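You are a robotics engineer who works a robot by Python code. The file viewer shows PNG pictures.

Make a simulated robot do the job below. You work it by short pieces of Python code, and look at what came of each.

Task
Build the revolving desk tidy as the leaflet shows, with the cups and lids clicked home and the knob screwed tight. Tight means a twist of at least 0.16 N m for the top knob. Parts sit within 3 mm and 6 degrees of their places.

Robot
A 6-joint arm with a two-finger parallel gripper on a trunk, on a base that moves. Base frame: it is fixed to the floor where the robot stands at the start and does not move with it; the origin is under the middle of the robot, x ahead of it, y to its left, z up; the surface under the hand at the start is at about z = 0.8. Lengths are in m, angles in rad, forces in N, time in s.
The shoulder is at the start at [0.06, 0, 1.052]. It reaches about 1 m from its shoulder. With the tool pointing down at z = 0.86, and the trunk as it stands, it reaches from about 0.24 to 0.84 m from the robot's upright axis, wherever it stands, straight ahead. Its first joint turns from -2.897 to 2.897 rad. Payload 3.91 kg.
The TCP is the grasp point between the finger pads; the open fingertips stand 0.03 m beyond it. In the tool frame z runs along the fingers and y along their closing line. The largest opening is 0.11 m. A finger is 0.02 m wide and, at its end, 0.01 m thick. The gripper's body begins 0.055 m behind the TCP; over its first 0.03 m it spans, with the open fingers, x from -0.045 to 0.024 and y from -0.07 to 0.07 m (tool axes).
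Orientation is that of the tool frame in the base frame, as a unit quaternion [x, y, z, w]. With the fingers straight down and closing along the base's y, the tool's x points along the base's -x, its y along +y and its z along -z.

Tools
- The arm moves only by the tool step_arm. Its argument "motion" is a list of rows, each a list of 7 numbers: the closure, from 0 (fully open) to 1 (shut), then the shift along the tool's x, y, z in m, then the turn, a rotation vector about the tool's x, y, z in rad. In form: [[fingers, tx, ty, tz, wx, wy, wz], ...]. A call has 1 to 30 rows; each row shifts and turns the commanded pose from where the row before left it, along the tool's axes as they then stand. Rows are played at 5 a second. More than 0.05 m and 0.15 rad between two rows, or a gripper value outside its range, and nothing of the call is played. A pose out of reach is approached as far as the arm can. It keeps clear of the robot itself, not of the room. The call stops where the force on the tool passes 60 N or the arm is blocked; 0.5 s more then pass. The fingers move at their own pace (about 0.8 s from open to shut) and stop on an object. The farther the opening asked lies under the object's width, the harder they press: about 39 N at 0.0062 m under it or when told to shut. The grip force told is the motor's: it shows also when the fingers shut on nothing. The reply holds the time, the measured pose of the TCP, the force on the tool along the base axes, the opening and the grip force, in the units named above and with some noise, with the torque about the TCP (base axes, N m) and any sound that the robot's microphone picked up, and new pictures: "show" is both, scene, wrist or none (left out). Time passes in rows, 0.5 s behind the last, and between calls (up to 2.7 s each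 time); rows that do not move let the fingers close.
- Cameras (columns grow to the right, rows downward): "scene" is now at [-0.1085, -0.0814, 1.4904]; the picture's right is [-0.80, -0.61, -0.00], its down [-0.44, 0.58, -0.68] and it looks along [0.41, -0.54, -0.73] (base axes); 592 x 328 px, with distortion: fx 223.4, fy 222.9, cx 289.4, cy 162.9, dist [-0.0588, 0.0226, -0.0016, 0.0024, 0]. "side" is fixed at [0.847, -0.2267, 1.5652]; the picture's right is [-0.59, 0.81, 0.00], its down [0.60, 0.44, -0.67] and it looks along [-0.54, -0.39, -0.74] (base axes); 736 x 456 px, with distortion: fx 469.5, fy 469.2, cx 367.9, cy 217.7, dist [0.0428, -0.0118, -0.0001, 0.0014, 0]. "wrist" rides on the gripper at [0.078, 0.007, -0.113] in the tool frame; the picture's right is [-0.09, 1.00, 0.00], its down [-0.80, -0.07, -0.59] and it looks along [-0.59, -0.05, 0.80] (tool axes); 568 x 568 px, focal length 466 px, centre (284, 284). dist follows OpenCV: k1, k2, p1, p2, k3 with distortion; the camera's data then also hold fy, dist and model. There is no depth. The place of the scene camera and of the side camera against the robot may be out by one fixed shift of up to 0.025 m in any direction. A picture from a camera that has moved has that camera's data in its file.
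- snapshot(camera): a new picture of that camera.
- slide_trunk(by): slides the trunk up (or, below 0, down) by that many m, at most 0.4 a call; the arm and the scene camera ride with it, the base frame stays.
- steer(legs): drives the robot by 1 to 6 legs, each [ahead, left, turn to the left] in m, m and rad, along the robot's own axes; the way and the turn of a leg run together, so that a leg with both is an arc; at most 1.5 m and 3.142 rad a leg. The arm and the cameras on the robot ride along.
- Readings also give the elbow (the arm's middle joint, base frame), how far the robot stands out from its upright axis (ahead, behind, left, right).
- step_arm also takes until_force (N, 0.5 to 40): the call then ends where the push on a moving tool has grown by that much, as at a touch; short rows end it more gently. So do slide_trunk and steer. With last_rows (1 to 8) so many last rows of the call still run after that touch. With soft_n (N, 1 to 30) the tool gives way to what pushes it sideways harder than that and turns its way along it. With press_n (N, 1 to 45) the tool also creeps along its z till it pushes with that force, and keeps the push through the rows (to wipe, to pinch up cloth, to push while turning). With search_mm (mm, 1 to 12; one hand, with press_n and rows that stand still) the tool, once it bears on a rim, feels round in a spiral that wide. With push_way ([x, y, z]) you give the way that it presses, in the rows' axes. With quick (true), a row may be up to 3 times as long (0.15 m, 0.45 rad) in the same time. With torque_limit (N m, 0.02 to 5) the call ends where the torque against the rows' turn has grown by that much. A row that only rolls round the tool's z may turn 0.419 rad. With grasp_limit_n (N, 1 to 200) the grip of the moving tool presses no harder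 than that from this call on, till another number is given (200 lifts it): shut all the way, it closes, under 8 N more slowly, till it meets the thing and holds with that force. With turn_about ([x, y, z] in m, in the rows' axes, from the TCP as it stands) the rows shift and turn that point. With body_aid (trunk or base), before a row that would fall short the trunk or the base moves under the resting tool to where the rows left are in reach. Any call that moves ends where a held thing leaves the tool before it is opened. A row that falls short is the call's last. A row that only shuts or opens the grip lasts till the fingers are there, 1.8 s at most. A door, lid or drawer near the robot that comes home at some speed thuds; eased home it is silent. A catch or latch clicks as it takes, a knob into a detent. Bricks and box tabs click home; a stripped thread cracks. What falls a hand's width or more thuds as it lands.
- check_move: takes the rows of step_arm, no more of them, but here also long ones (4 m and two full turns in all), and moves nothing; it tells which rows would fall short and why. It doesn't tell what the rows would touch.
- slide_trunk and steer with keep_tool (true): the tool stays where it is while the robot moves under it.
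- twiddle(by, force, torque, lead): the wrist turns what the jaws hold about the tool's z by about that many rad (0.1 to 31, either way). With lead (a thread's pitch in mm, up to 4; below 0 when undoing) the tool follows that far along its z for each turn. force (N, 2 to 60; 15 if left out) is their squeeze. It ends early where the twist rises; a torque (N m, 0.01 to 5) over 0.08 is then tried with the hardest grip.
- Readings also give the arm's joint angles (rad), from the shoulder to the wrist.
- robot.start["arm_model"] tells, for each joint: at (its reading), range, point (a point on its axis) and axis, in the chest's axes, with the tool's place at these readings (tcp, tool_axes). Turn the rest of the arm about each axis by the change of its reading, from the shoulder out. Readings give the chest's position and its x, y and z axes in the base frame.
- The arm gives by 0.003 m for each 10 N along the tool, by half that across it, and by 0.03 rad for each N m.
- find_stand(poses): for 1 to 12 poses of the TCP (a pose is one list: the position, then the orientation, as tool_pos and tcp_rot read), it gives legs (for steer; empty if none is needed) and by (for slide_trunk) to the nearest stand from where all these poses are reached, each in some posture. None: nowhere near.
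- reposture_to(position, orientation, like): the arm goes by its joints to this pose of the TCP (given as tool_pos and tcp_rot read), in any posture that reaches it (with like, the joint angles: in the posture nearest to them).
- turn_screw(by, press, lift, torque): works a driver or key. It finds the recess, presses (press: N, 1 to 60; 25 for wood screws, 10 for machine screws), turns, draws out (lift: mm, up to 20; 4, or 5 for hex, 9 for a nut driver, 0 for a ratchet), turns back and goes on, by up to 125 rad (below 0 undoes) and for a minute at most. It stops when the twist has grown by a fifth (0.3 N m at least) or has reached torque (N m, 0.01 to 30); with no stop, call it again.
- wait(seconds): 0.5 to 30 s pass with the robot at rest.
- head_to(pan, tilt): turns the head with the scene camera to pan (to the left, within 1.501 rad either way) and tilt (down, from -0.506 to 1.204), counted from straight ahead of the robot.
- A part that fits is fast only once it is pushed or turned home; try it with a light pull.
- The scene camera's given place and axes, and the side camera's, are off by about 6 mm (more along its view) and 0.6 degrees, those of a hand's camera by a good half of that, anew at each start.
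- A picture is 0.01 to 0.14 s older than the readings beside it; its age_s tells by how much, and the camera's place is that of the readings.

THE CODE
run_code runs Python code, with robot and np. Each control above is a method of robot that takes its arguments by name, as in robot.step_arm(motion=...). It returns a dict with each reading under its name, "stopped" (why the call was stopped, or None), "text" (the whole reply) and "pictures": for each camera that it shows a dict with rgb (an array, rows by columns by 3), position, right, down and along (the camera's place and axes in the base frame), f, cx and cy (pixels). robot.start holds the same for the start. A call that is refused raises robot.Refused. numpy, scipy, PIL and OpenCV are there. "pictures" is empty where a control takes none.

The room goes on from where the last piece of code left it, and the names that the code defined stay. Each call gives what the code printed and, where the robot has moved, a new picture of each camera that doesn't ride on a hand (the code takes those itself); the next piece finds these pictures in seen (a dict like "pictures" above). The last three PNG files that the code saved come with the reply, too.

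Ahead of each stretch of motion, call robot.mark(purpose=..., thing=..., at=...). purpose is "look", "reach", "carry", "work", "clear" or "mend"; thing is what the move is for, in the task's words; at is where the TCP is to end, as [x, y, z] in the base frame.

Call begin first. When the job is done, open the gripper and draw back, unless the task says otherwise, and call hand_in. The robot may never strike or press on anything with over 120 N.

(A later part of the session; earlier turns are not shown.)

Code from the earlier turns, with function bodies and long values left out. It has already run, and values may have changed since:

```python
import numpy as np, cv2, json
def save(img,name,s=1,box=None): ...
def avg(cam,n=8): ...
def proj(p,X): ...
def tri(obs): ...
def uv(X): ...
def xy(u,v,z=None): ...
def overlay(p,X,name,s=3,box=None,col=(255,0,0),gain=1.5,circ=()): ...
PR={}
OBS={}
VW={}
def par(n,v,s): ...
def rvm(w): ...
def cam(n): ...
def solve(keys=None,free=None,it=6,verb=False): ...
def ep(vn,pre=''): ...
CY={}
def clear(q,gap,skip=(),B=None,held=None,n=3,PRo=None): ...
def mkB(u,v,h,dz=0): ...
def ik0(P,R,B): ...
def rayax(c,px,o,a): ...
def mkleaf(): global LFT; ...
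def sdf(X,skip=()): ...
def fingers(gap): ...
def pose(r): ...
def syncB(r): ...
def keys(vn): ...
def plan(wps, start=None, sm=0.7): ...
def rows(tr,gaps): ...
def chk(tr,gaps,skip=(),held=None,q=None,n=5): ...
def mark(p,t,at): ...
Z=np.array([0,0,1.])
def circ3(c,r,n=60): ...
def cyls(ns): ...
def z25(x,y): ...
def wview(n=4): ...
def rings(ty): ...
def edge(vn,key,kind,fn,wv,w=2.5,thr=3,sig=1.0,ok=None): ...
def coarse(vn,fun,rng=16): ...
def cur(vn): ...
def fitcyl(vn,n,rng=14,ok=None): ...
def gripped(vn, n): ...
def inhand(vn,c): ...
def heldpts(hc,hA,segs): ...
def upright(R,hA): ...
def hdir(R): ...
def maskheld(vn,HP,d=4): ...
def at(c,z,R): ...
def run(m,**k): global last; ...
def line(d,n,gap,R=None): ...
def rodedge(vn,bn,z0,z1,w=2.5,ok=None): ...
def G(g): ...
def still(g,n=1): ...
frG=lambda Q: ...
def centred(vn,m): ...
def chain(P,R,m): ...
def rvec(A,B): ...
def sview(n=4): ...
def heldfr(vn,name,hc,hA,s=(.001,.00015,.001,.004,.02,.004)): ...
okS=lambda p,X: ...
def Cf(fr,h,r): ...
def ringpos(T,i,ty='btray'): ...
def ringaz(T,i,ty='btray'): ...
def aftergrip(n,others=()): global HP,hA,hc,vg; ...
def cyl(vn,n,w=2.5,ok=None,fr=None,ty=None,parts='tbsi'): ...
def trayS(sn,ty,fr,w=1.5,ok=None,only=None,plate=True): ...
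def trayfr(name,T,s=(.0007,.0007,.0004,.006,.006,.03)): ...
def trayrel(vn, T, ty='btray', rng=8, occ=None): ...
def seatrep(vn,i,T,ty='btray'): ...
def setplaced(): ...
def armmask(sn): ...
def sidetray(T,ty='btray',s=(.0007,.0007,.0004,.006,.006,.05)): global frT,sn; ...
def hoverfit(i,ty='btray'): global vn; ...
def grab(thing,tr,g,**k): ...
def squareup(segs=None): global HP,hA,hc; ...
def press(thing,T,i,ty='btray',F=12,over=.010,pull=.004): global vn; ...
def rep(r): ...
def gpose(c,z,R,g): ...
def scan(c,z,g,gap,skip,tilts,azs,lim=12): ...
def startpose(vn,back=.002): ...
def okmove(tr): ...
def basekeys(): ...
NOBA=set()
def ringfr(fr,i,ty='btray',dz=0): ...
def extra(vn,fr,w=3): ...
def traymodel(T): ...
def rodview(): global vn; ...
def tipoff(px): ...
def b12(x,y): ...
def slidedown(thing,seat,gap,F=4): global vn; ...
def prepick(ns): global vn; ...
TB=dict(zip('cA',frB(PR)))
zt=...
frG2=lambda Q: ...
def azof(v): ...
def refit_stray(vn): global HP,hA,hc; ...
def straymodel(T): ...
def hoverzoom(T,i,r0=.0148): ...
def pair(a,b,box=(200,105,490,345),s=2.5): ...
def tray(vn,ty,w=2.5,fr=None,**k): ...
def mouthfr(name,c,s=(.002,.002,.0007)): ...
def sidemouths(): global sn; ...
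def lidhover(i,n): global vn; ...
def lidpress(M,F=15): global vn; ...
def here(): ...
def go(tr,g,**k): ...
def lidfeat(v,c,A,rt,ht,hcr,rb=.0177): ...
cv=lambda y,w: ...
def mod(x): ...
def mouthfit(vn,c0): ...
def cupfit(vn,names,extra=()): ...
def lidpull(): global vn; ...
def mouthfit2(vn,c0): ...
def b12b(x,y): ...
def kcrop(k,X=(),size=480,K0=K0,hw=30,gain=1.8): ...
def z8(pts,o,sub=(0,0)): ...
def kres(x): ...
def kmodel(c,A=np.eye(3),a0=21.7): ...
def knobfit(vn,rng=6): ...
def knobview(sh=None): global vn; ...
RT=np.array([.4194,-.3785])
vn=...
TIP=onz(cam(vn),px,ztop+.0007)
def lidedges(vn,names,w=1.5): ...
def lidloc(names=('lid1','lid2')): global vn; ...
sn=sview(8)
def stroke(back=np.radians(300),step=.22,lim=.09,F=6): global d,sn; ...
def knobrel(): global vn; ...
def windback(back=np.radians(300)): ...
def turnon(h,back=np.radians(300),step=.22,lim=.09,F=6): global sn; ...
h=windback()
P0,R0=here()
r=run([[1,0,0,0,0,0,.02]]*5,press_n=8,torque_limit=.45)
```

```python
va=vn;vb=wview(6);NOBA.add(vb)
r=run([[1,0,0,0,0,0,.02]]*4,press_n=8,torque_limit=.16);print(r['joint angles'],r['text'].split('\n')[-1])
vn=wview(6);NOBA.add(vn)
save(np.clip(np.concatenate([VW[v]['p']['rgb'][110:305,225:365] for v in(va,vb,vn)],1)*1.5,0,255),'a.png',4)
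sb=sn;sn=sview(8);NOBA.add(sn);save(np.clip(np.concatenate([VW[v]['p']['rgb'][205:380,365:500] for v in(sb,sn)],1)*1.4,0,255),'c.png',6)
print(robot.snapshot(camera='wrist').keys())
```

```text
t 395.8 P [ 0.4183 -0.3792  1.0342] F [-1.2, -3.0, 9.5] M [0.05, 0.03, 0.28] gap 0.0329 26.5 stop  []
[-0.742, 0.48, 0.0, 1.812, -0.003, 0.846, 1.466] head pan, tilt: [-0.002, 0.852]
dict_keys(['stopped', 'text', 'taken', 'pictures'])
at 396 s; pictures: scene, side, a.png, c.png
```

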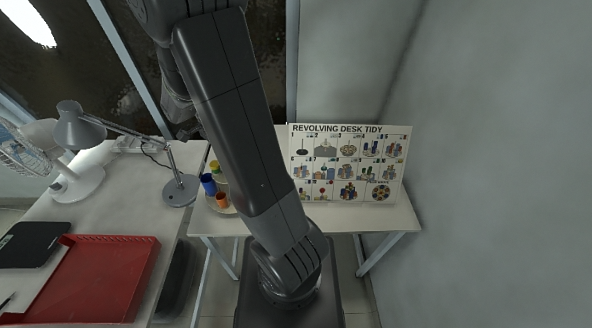

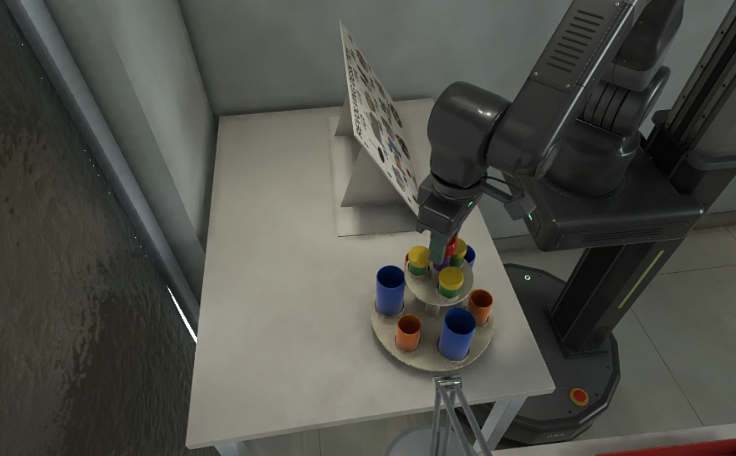

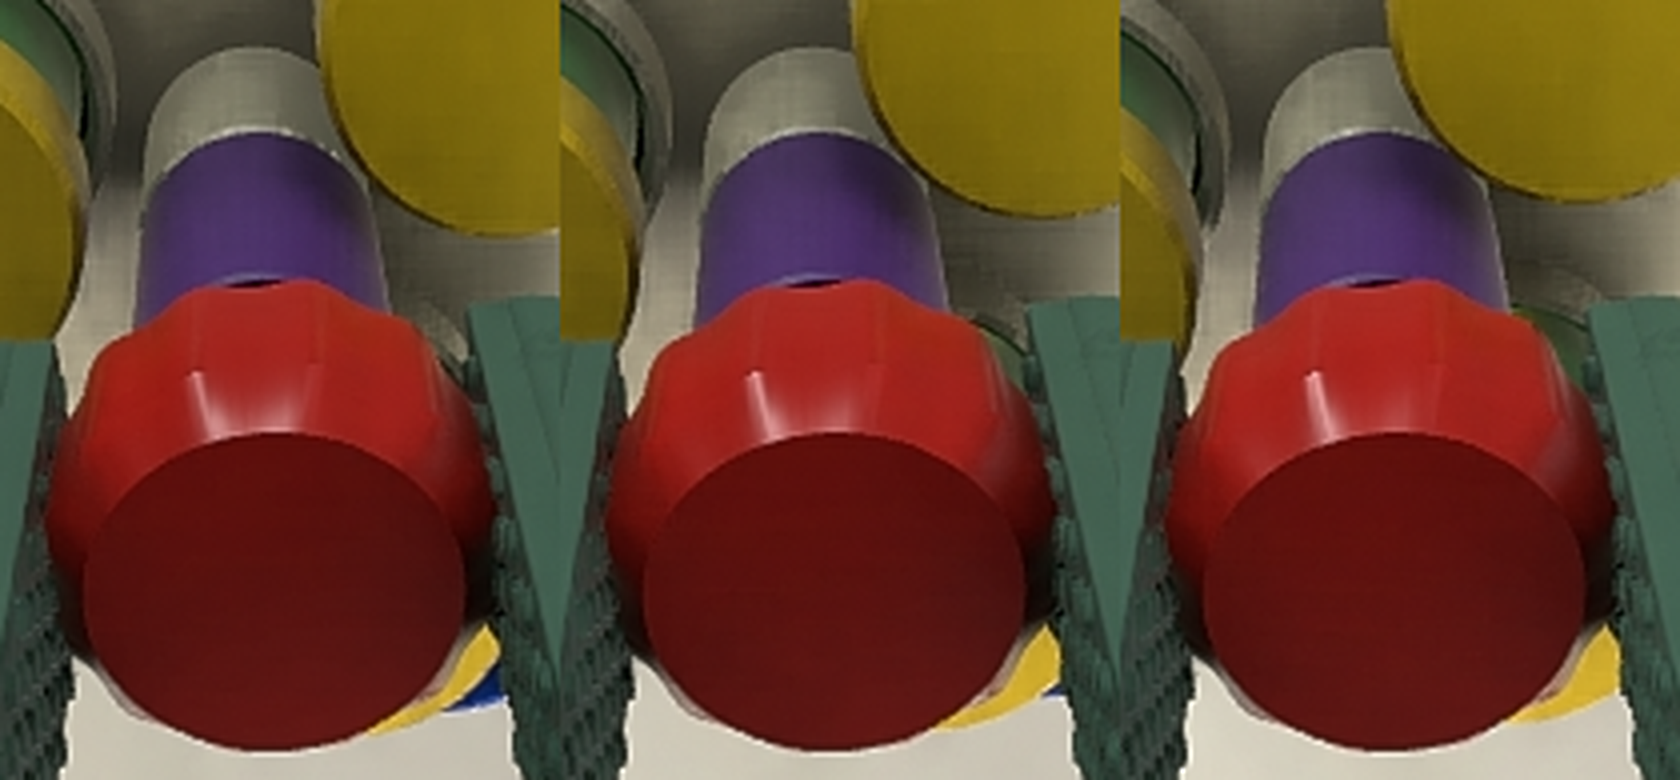

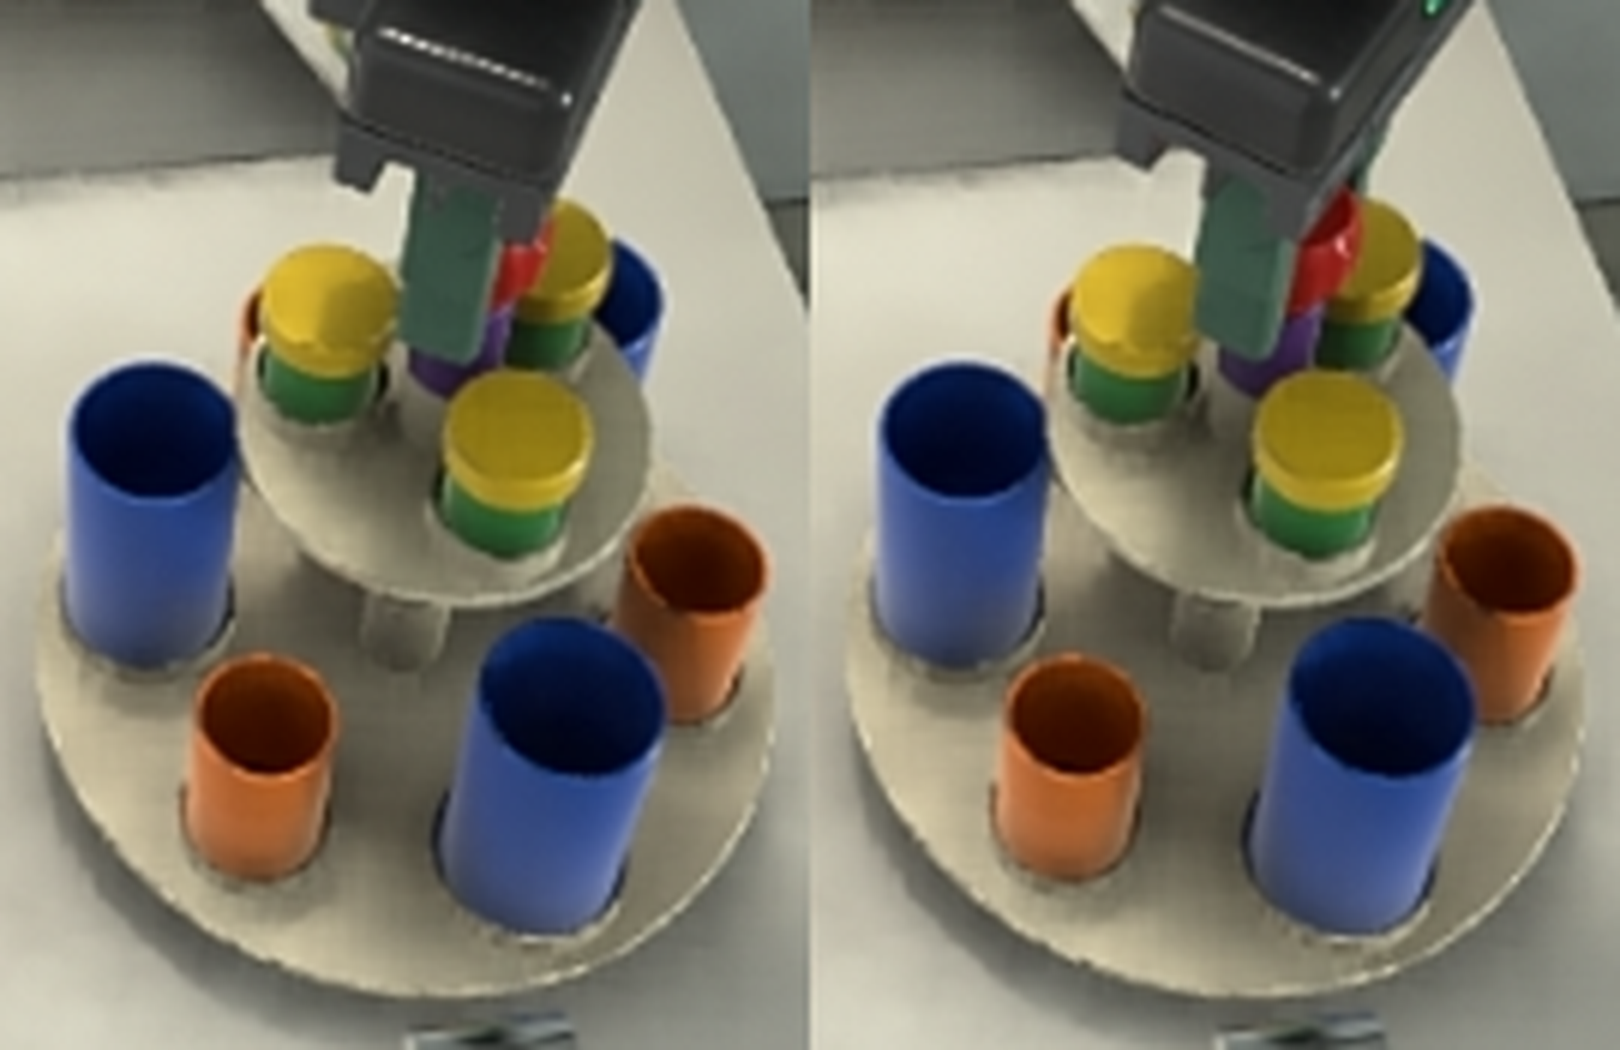

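```python
Lc=xy(.575,.16,.93)
for k in VW:
    c=cam(k);dd=(Lc-c['position'])@c['along']
    if dd>.05 and VW[k]['cam']!='S':
        p=proj(c,Lc);H,W=np.asarray(c['rgb']).shape[:2]
        if -100<p[0]<W+100 and -100<p[1]<420: print(k,np.round(p),'px/mm %.2f'%(c['f']/dd*.001),np.round(uv(c['position']),2))
import os;print([f for f in os.listdir('.') if f.endswith('.png')])
sc=avg('scene',16);save(np.clip(sc['rgb']*1.3,0,255),'a.png',12,(285,120,420,210))
```

```text
C0 [338. 141.] px/mm 0.27 [ 0.31 -0.43  1.49]
W33 [463. 376.] px/mm 1.78 [ 0.69 -0.03  1.11]
['a.png', 'c.png', 'b.png']
at 396 s; pictures: a.png
```

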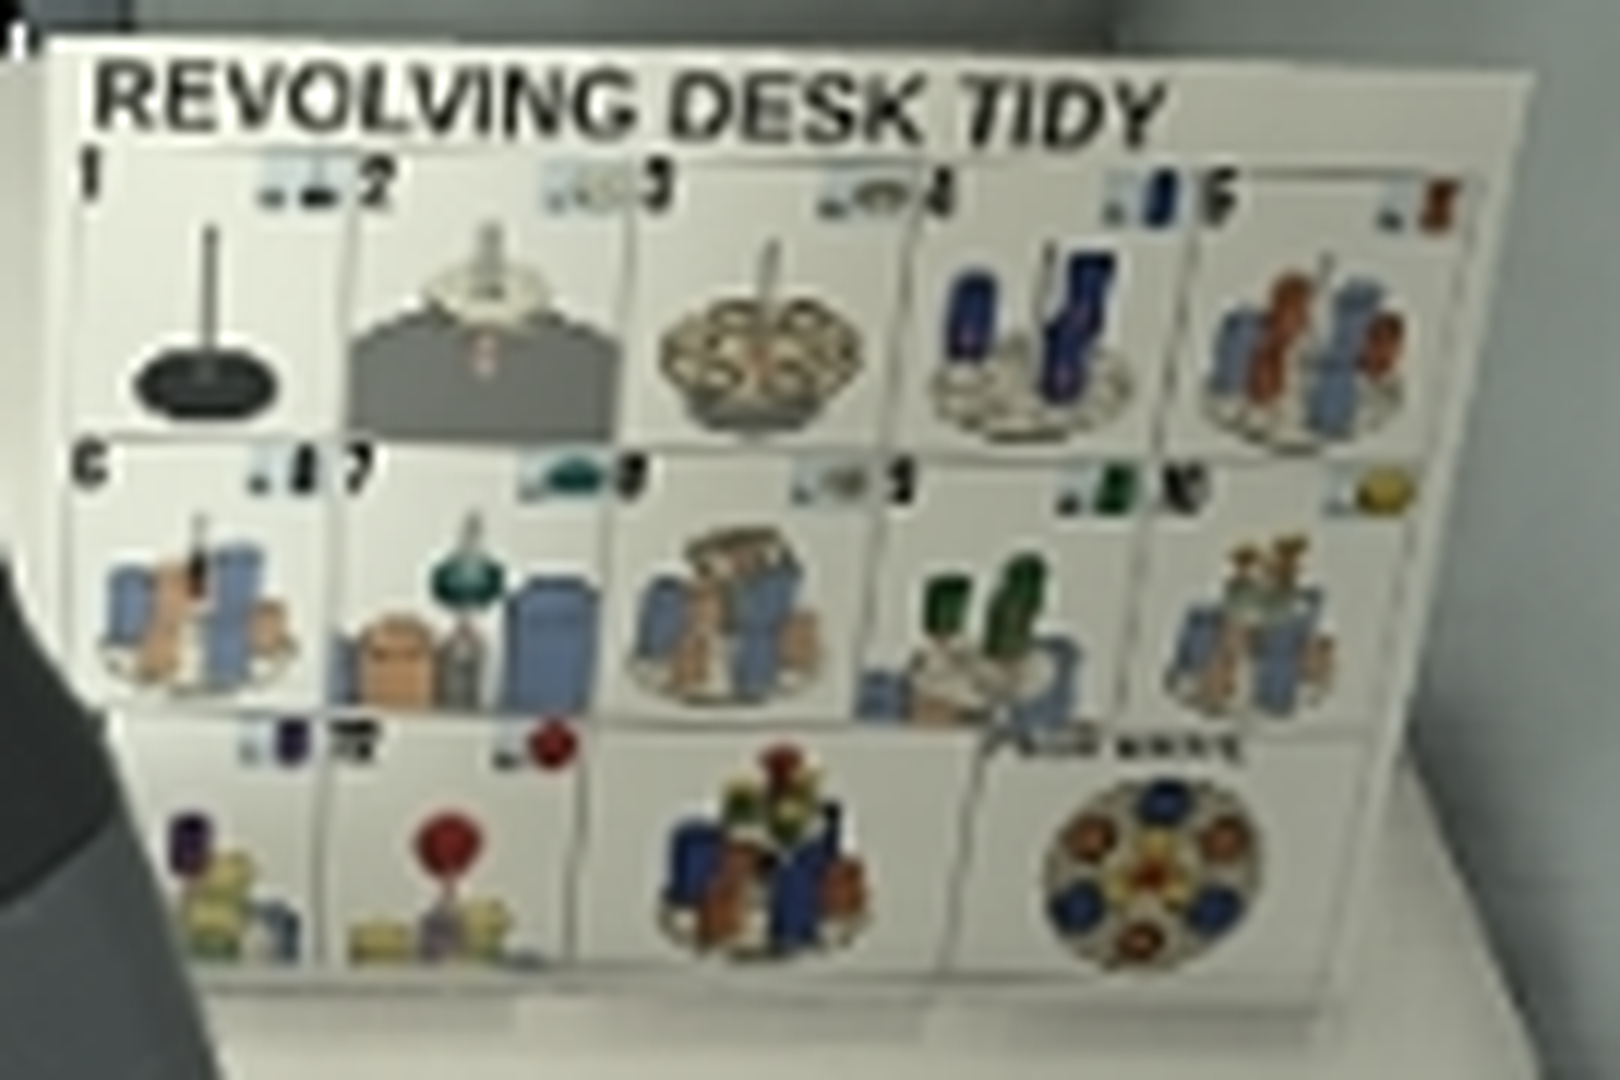

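```python
P0,R0=here();P1=P0+.13*Z;CY['knob']=(TIP[:2].copy(),.0176,zt+.202,zt+.234)
tr=plan([(P1,R0,.15)],(P0,R0),sm=.5);g=np.where(np.arange(len(tr)-1)<2,.055,.11);c=chk(tr,g,('knob',));assert c>10 and okmove(tr)
mark('clear','red knob',P1);r=run(still(.055)+rows(tr,g));print(r['text'])
vn=wview(8);NOBA.add(vn);sn=sview(10);NOBA.add(sn)
save(np.clip(VW[vn]['p']['rgb']*1.3,0,255),'a.png',3,(80,0,500,300))
save(np.clip(VW[sn]['p']['rgb']*1.4,0,255),'c.png',6,(360,215,510,380))
```

```text
rows 7 ikerr 0.0000 maxdq 0.08 minq6 0.86 q [-0.74  0.28  1.64 -0.01  1.22  1.47] [(17, 'fing-purple', 0), (21, 'fing-lid2', 0), (21, 'fing-lid3', 0), (21, 'fing-rod', 0), (22, 'fing-lid1', 0)]
every row is in reach
t 398.2 P [ 0.4198 -0.3787  1.1605] F [-0.8, 0.0, -0.4] M [0.03, 0.01, 0.06] gap 0.1099 0.0 stop  []
clock: 398.2
tool_pos: [0.4198, -0.3787, 1.1605]
tcp_rot: [0.698, 0.716, -0.001, 0.002]
ft_force: [-0.8, 0.0, -0.4]
moment: [0.03, 0.01, 0.06]
finger_gap: 0.1099
gripper_force: 0.0
joint angles: [-0.742, 0.279, 0.0, 1.641, -0.005, 1.218, 1.475]
elbow: [0.1034, -0.2894, 1.536]
joints allow a turn about the tool's z of: [1.396, -4.363]
trunk travel left (down, up): [-0.524, 0.016]
robot x, y, heading: [-0.0093, -0.2387, -0.814]
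stands out: [0.449, 0.28, 0.32, 0.28]
chest position: [-0.0083, -0.2402, 1.1096]
chest axes: [[0.6849, -0.7286, -0.0003], [0.7286, 0.6849, -0.0007], [0.0007, 0.0002, 1.0]]
head pan, tilt: [-0.002, 0.852]
at 398 s; pictures: scene, side, a.png, c.png
```

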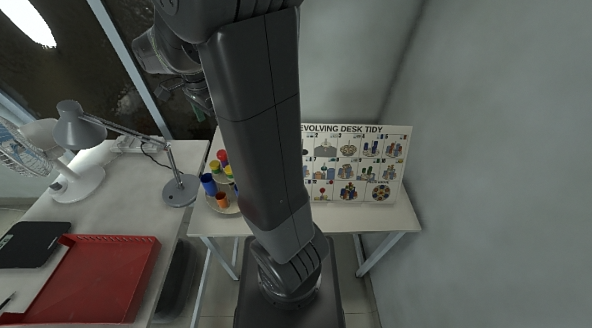

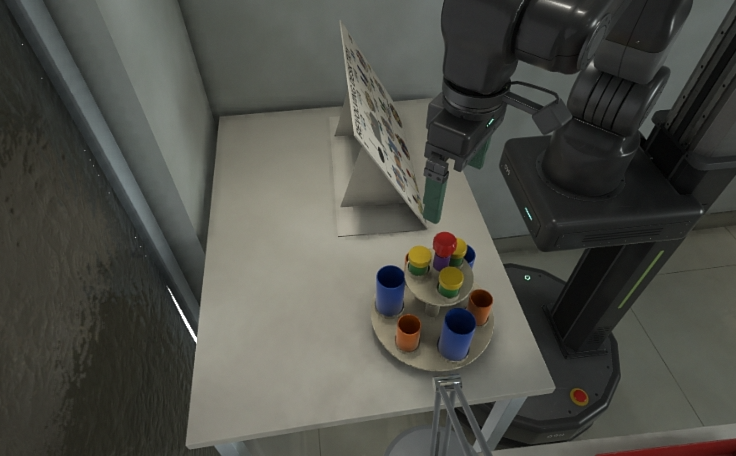

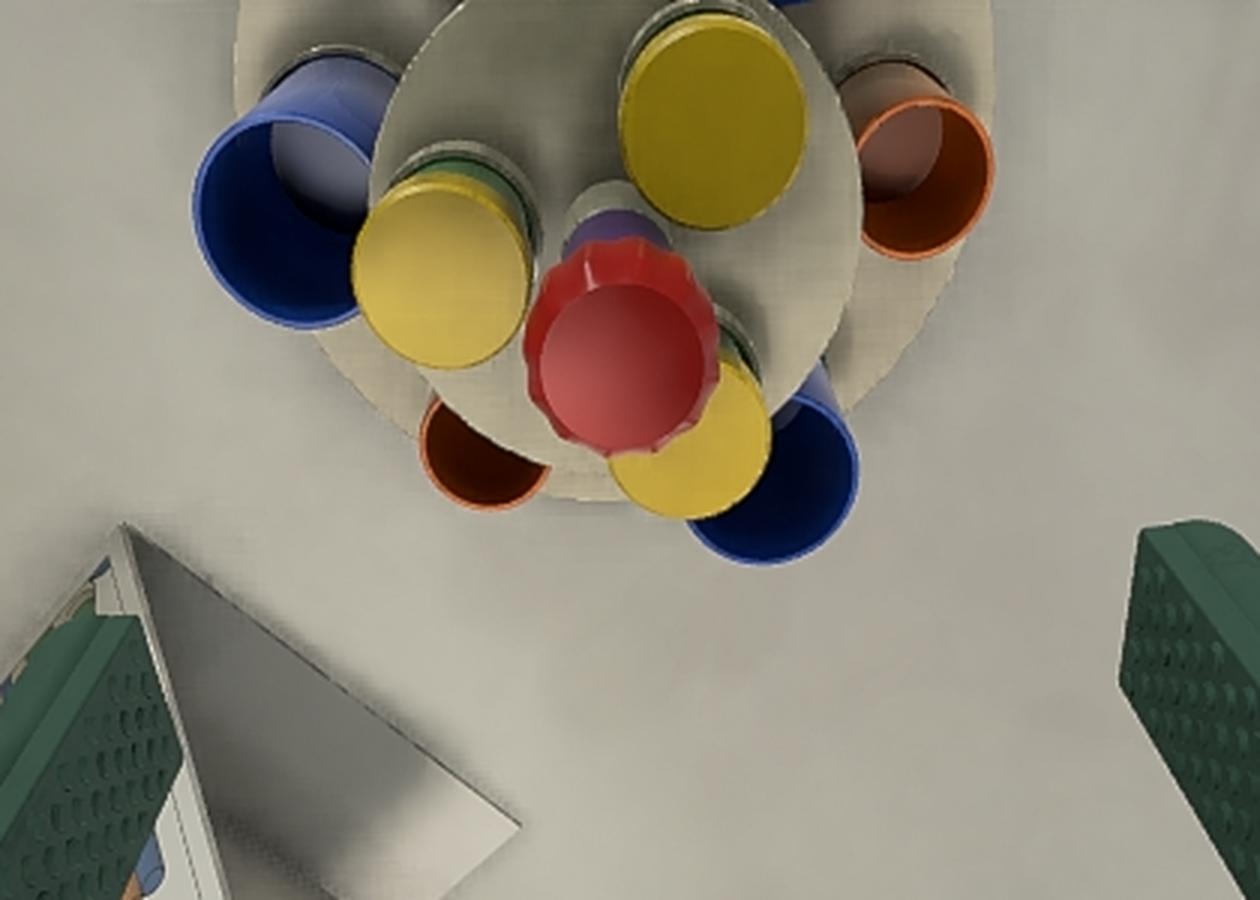

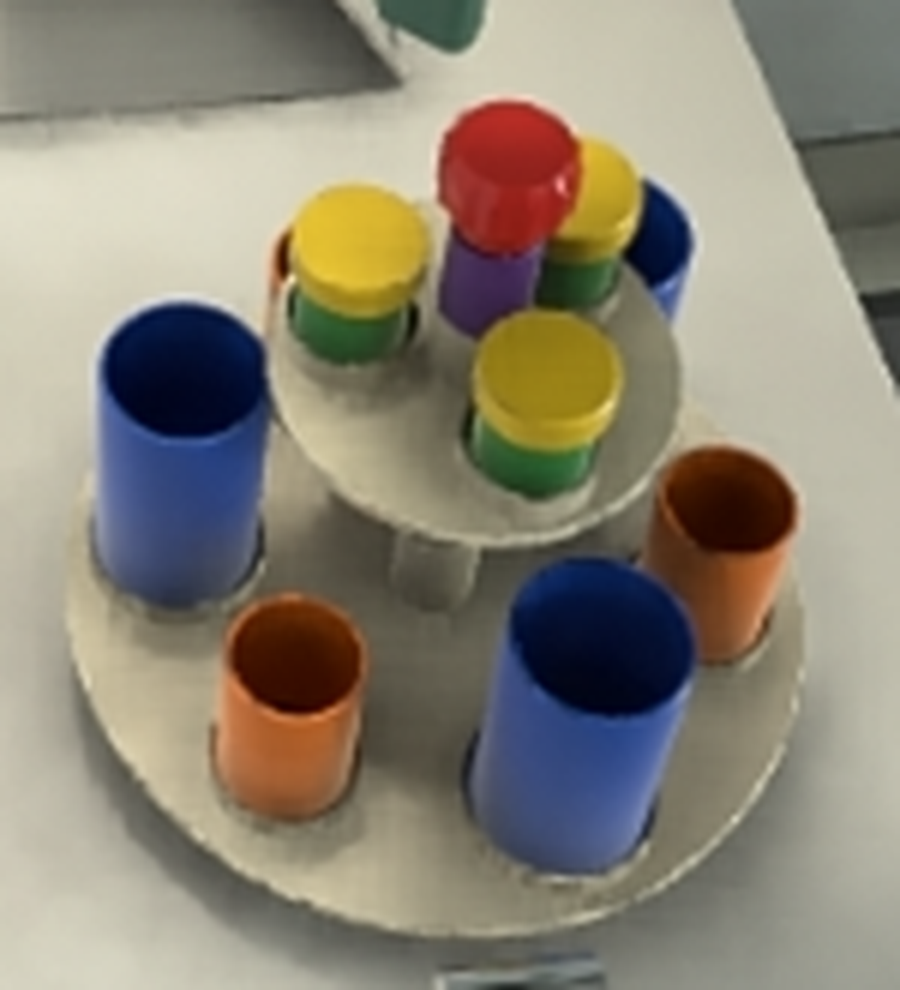

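```python
VW[vn]['occ']={'stray':(RT,.057,zt+.135,zt+.141),'k':(RT,.019,zt+.2,zt+.234)};VW[vn]['occ'].update({m+'T':(CY[m][0],.021,zt+.174,zt+.187) for m in('lid1','lid2','lid3')})
cupfit(vn,['or1','or3','blue1','blue3']);T_=dict(c=TB['c']+PR['TB'+vn][:3],A=rvm(PR['TB'+vn][3:])@TB['A'])
print('blue az',[round(ringaz(T_,i,'btray'),1) for i in(0,2,4)],'tilt',np.degrees(np.arccos(T_['A'][2,2])),T_['c'])
for k in keys(vn): OBS.pop(k)
VW[sn]['occ']={'k':(RT,.019,zt+.2,zt+.234),'p':(RT,.013,zt+.16,zt+.2)}
L=('lid1','lid2','lid3')
for m in L:
    par('L'+m,np.r_[CY[m][0],zt+.185],np.array([.003,.003,.003]))
    for v in(vn,sn): coarse(v,lambda:lidedges(v,[m],1.5),6 if v==vn else 2)
ns=['L'+m for m in L];solve(keys(vn)+keys(sn),ns);[lidedges(v,L,1.2) for v in(vn,sn)];solve(keys(vn)+keys(sn),ns,verb=True)
cen=np.mean([PR[k] for k in ns],0);print('centre',cen)
for k in ns: d=PR[k]-np.r_[cen[:2],zt];print(k,'az %.1f r %.1f z %.1f'%(azof(d),np.hypot(*d[:2])*1000,d[2]*1000))
X,e=tri([(cam(vn),(80+(623+.5)/3-.5,(368+.5)/3-.5)),(cam(sn),(360+(513+.5)/6-.5,215+(145+.5)/6-.5))]);print('knob top',X,X[2]-zt,e)
overlay(VW[vn]['p'],ep(vn),'a.png',3,(80,0,500,240),gain=1.3);overlay(VW[sn]['p'],ep(sn),'c.png',8,(390,220,490,320),gain=1.3);
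```

```text
or1 [-2.5 -3. ]
or3 [-2.5 -1.5]
blue1 [-3. -3.]
blue3 [-3.5 -0.5]
rms 0.3558027472130575 127
vW110 [ 1.53 -1.6  -0.18 -1.26 -0.54  0.01] +- [1.27 1.3  0.73 2.83 2.82 3.  ]
TBW110 [-0.17  0.18  0.    8.    0.29 -7.73] +- [0.95 0.95 0.49 6.73 7.19 4.34]
blue az [np.float64(-167.0), np.float64(-46.9), np.float64(73.1)] tilt 0.7467122398775814 [ 0.4193 -0.3787  0.8269]
rms 0.28189780155329364 249
centre [ 0.4188 -0.3797  0.9831]
Llid1 az 68.7 r 34.2 z 184.3
Llid2 az -171.5 r 34.1 z 183.5
Llid3 az -51.5 r 34.2 z 183.2
knob top [ 0.4199 -0.3794  1.0318] 0.23241987407005327 [array([-0. , -0.9]), array([-0.2, -0.2])]
at 398 s; pictures: a.png, c.png
```

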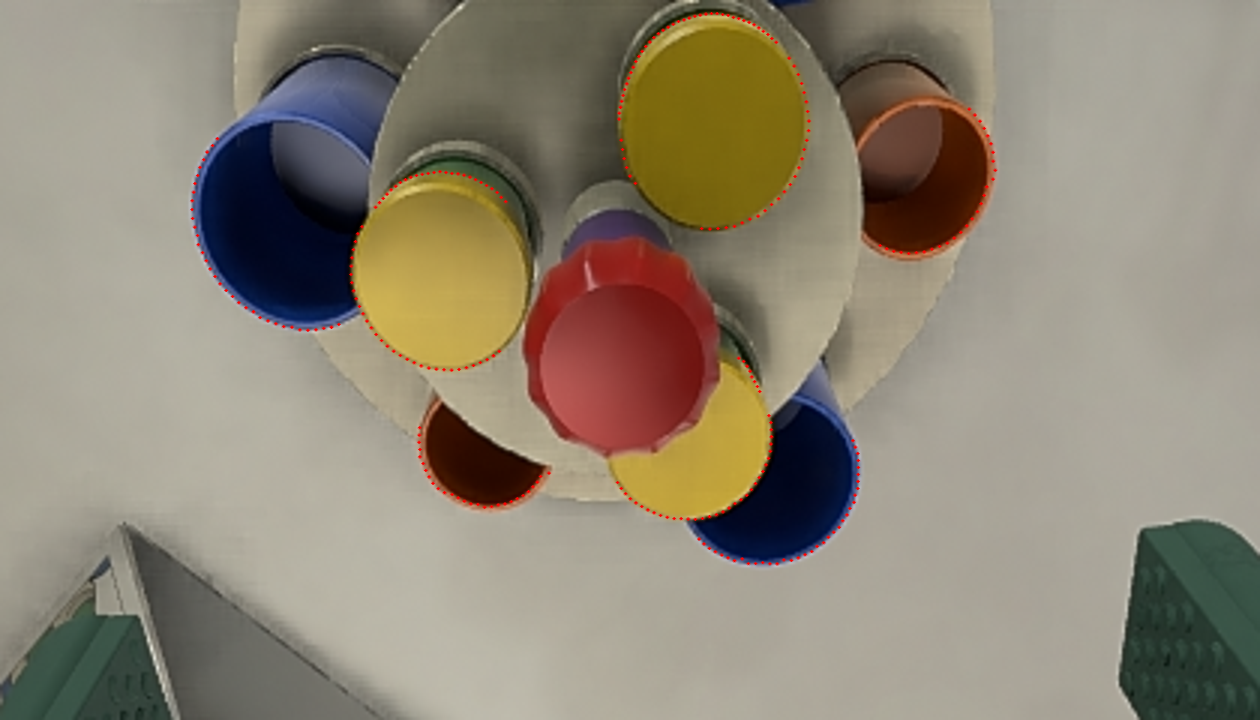

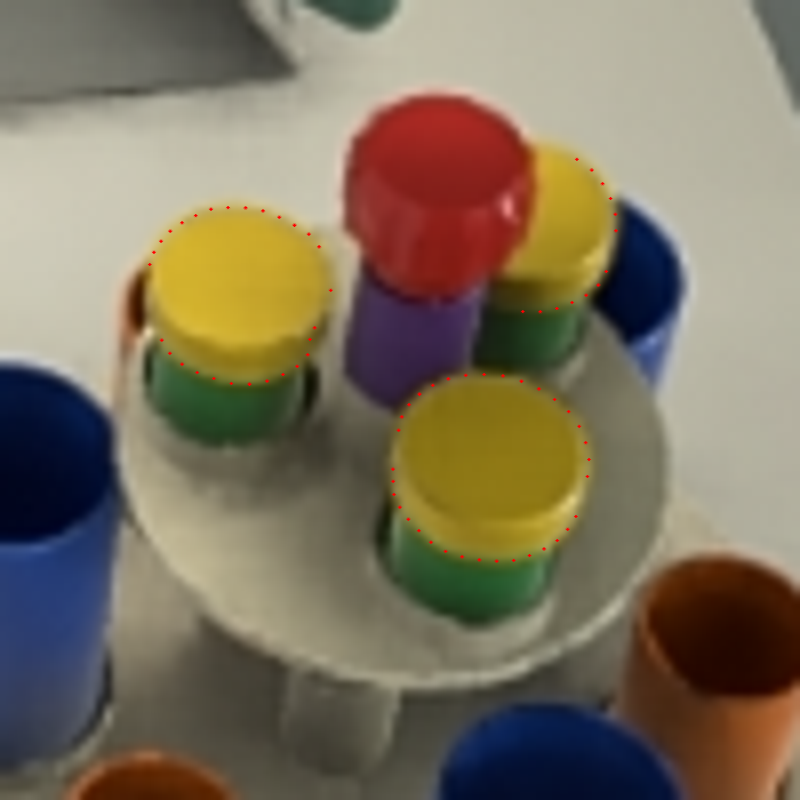

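Request:
hand_in()

```text
Handed in.
```

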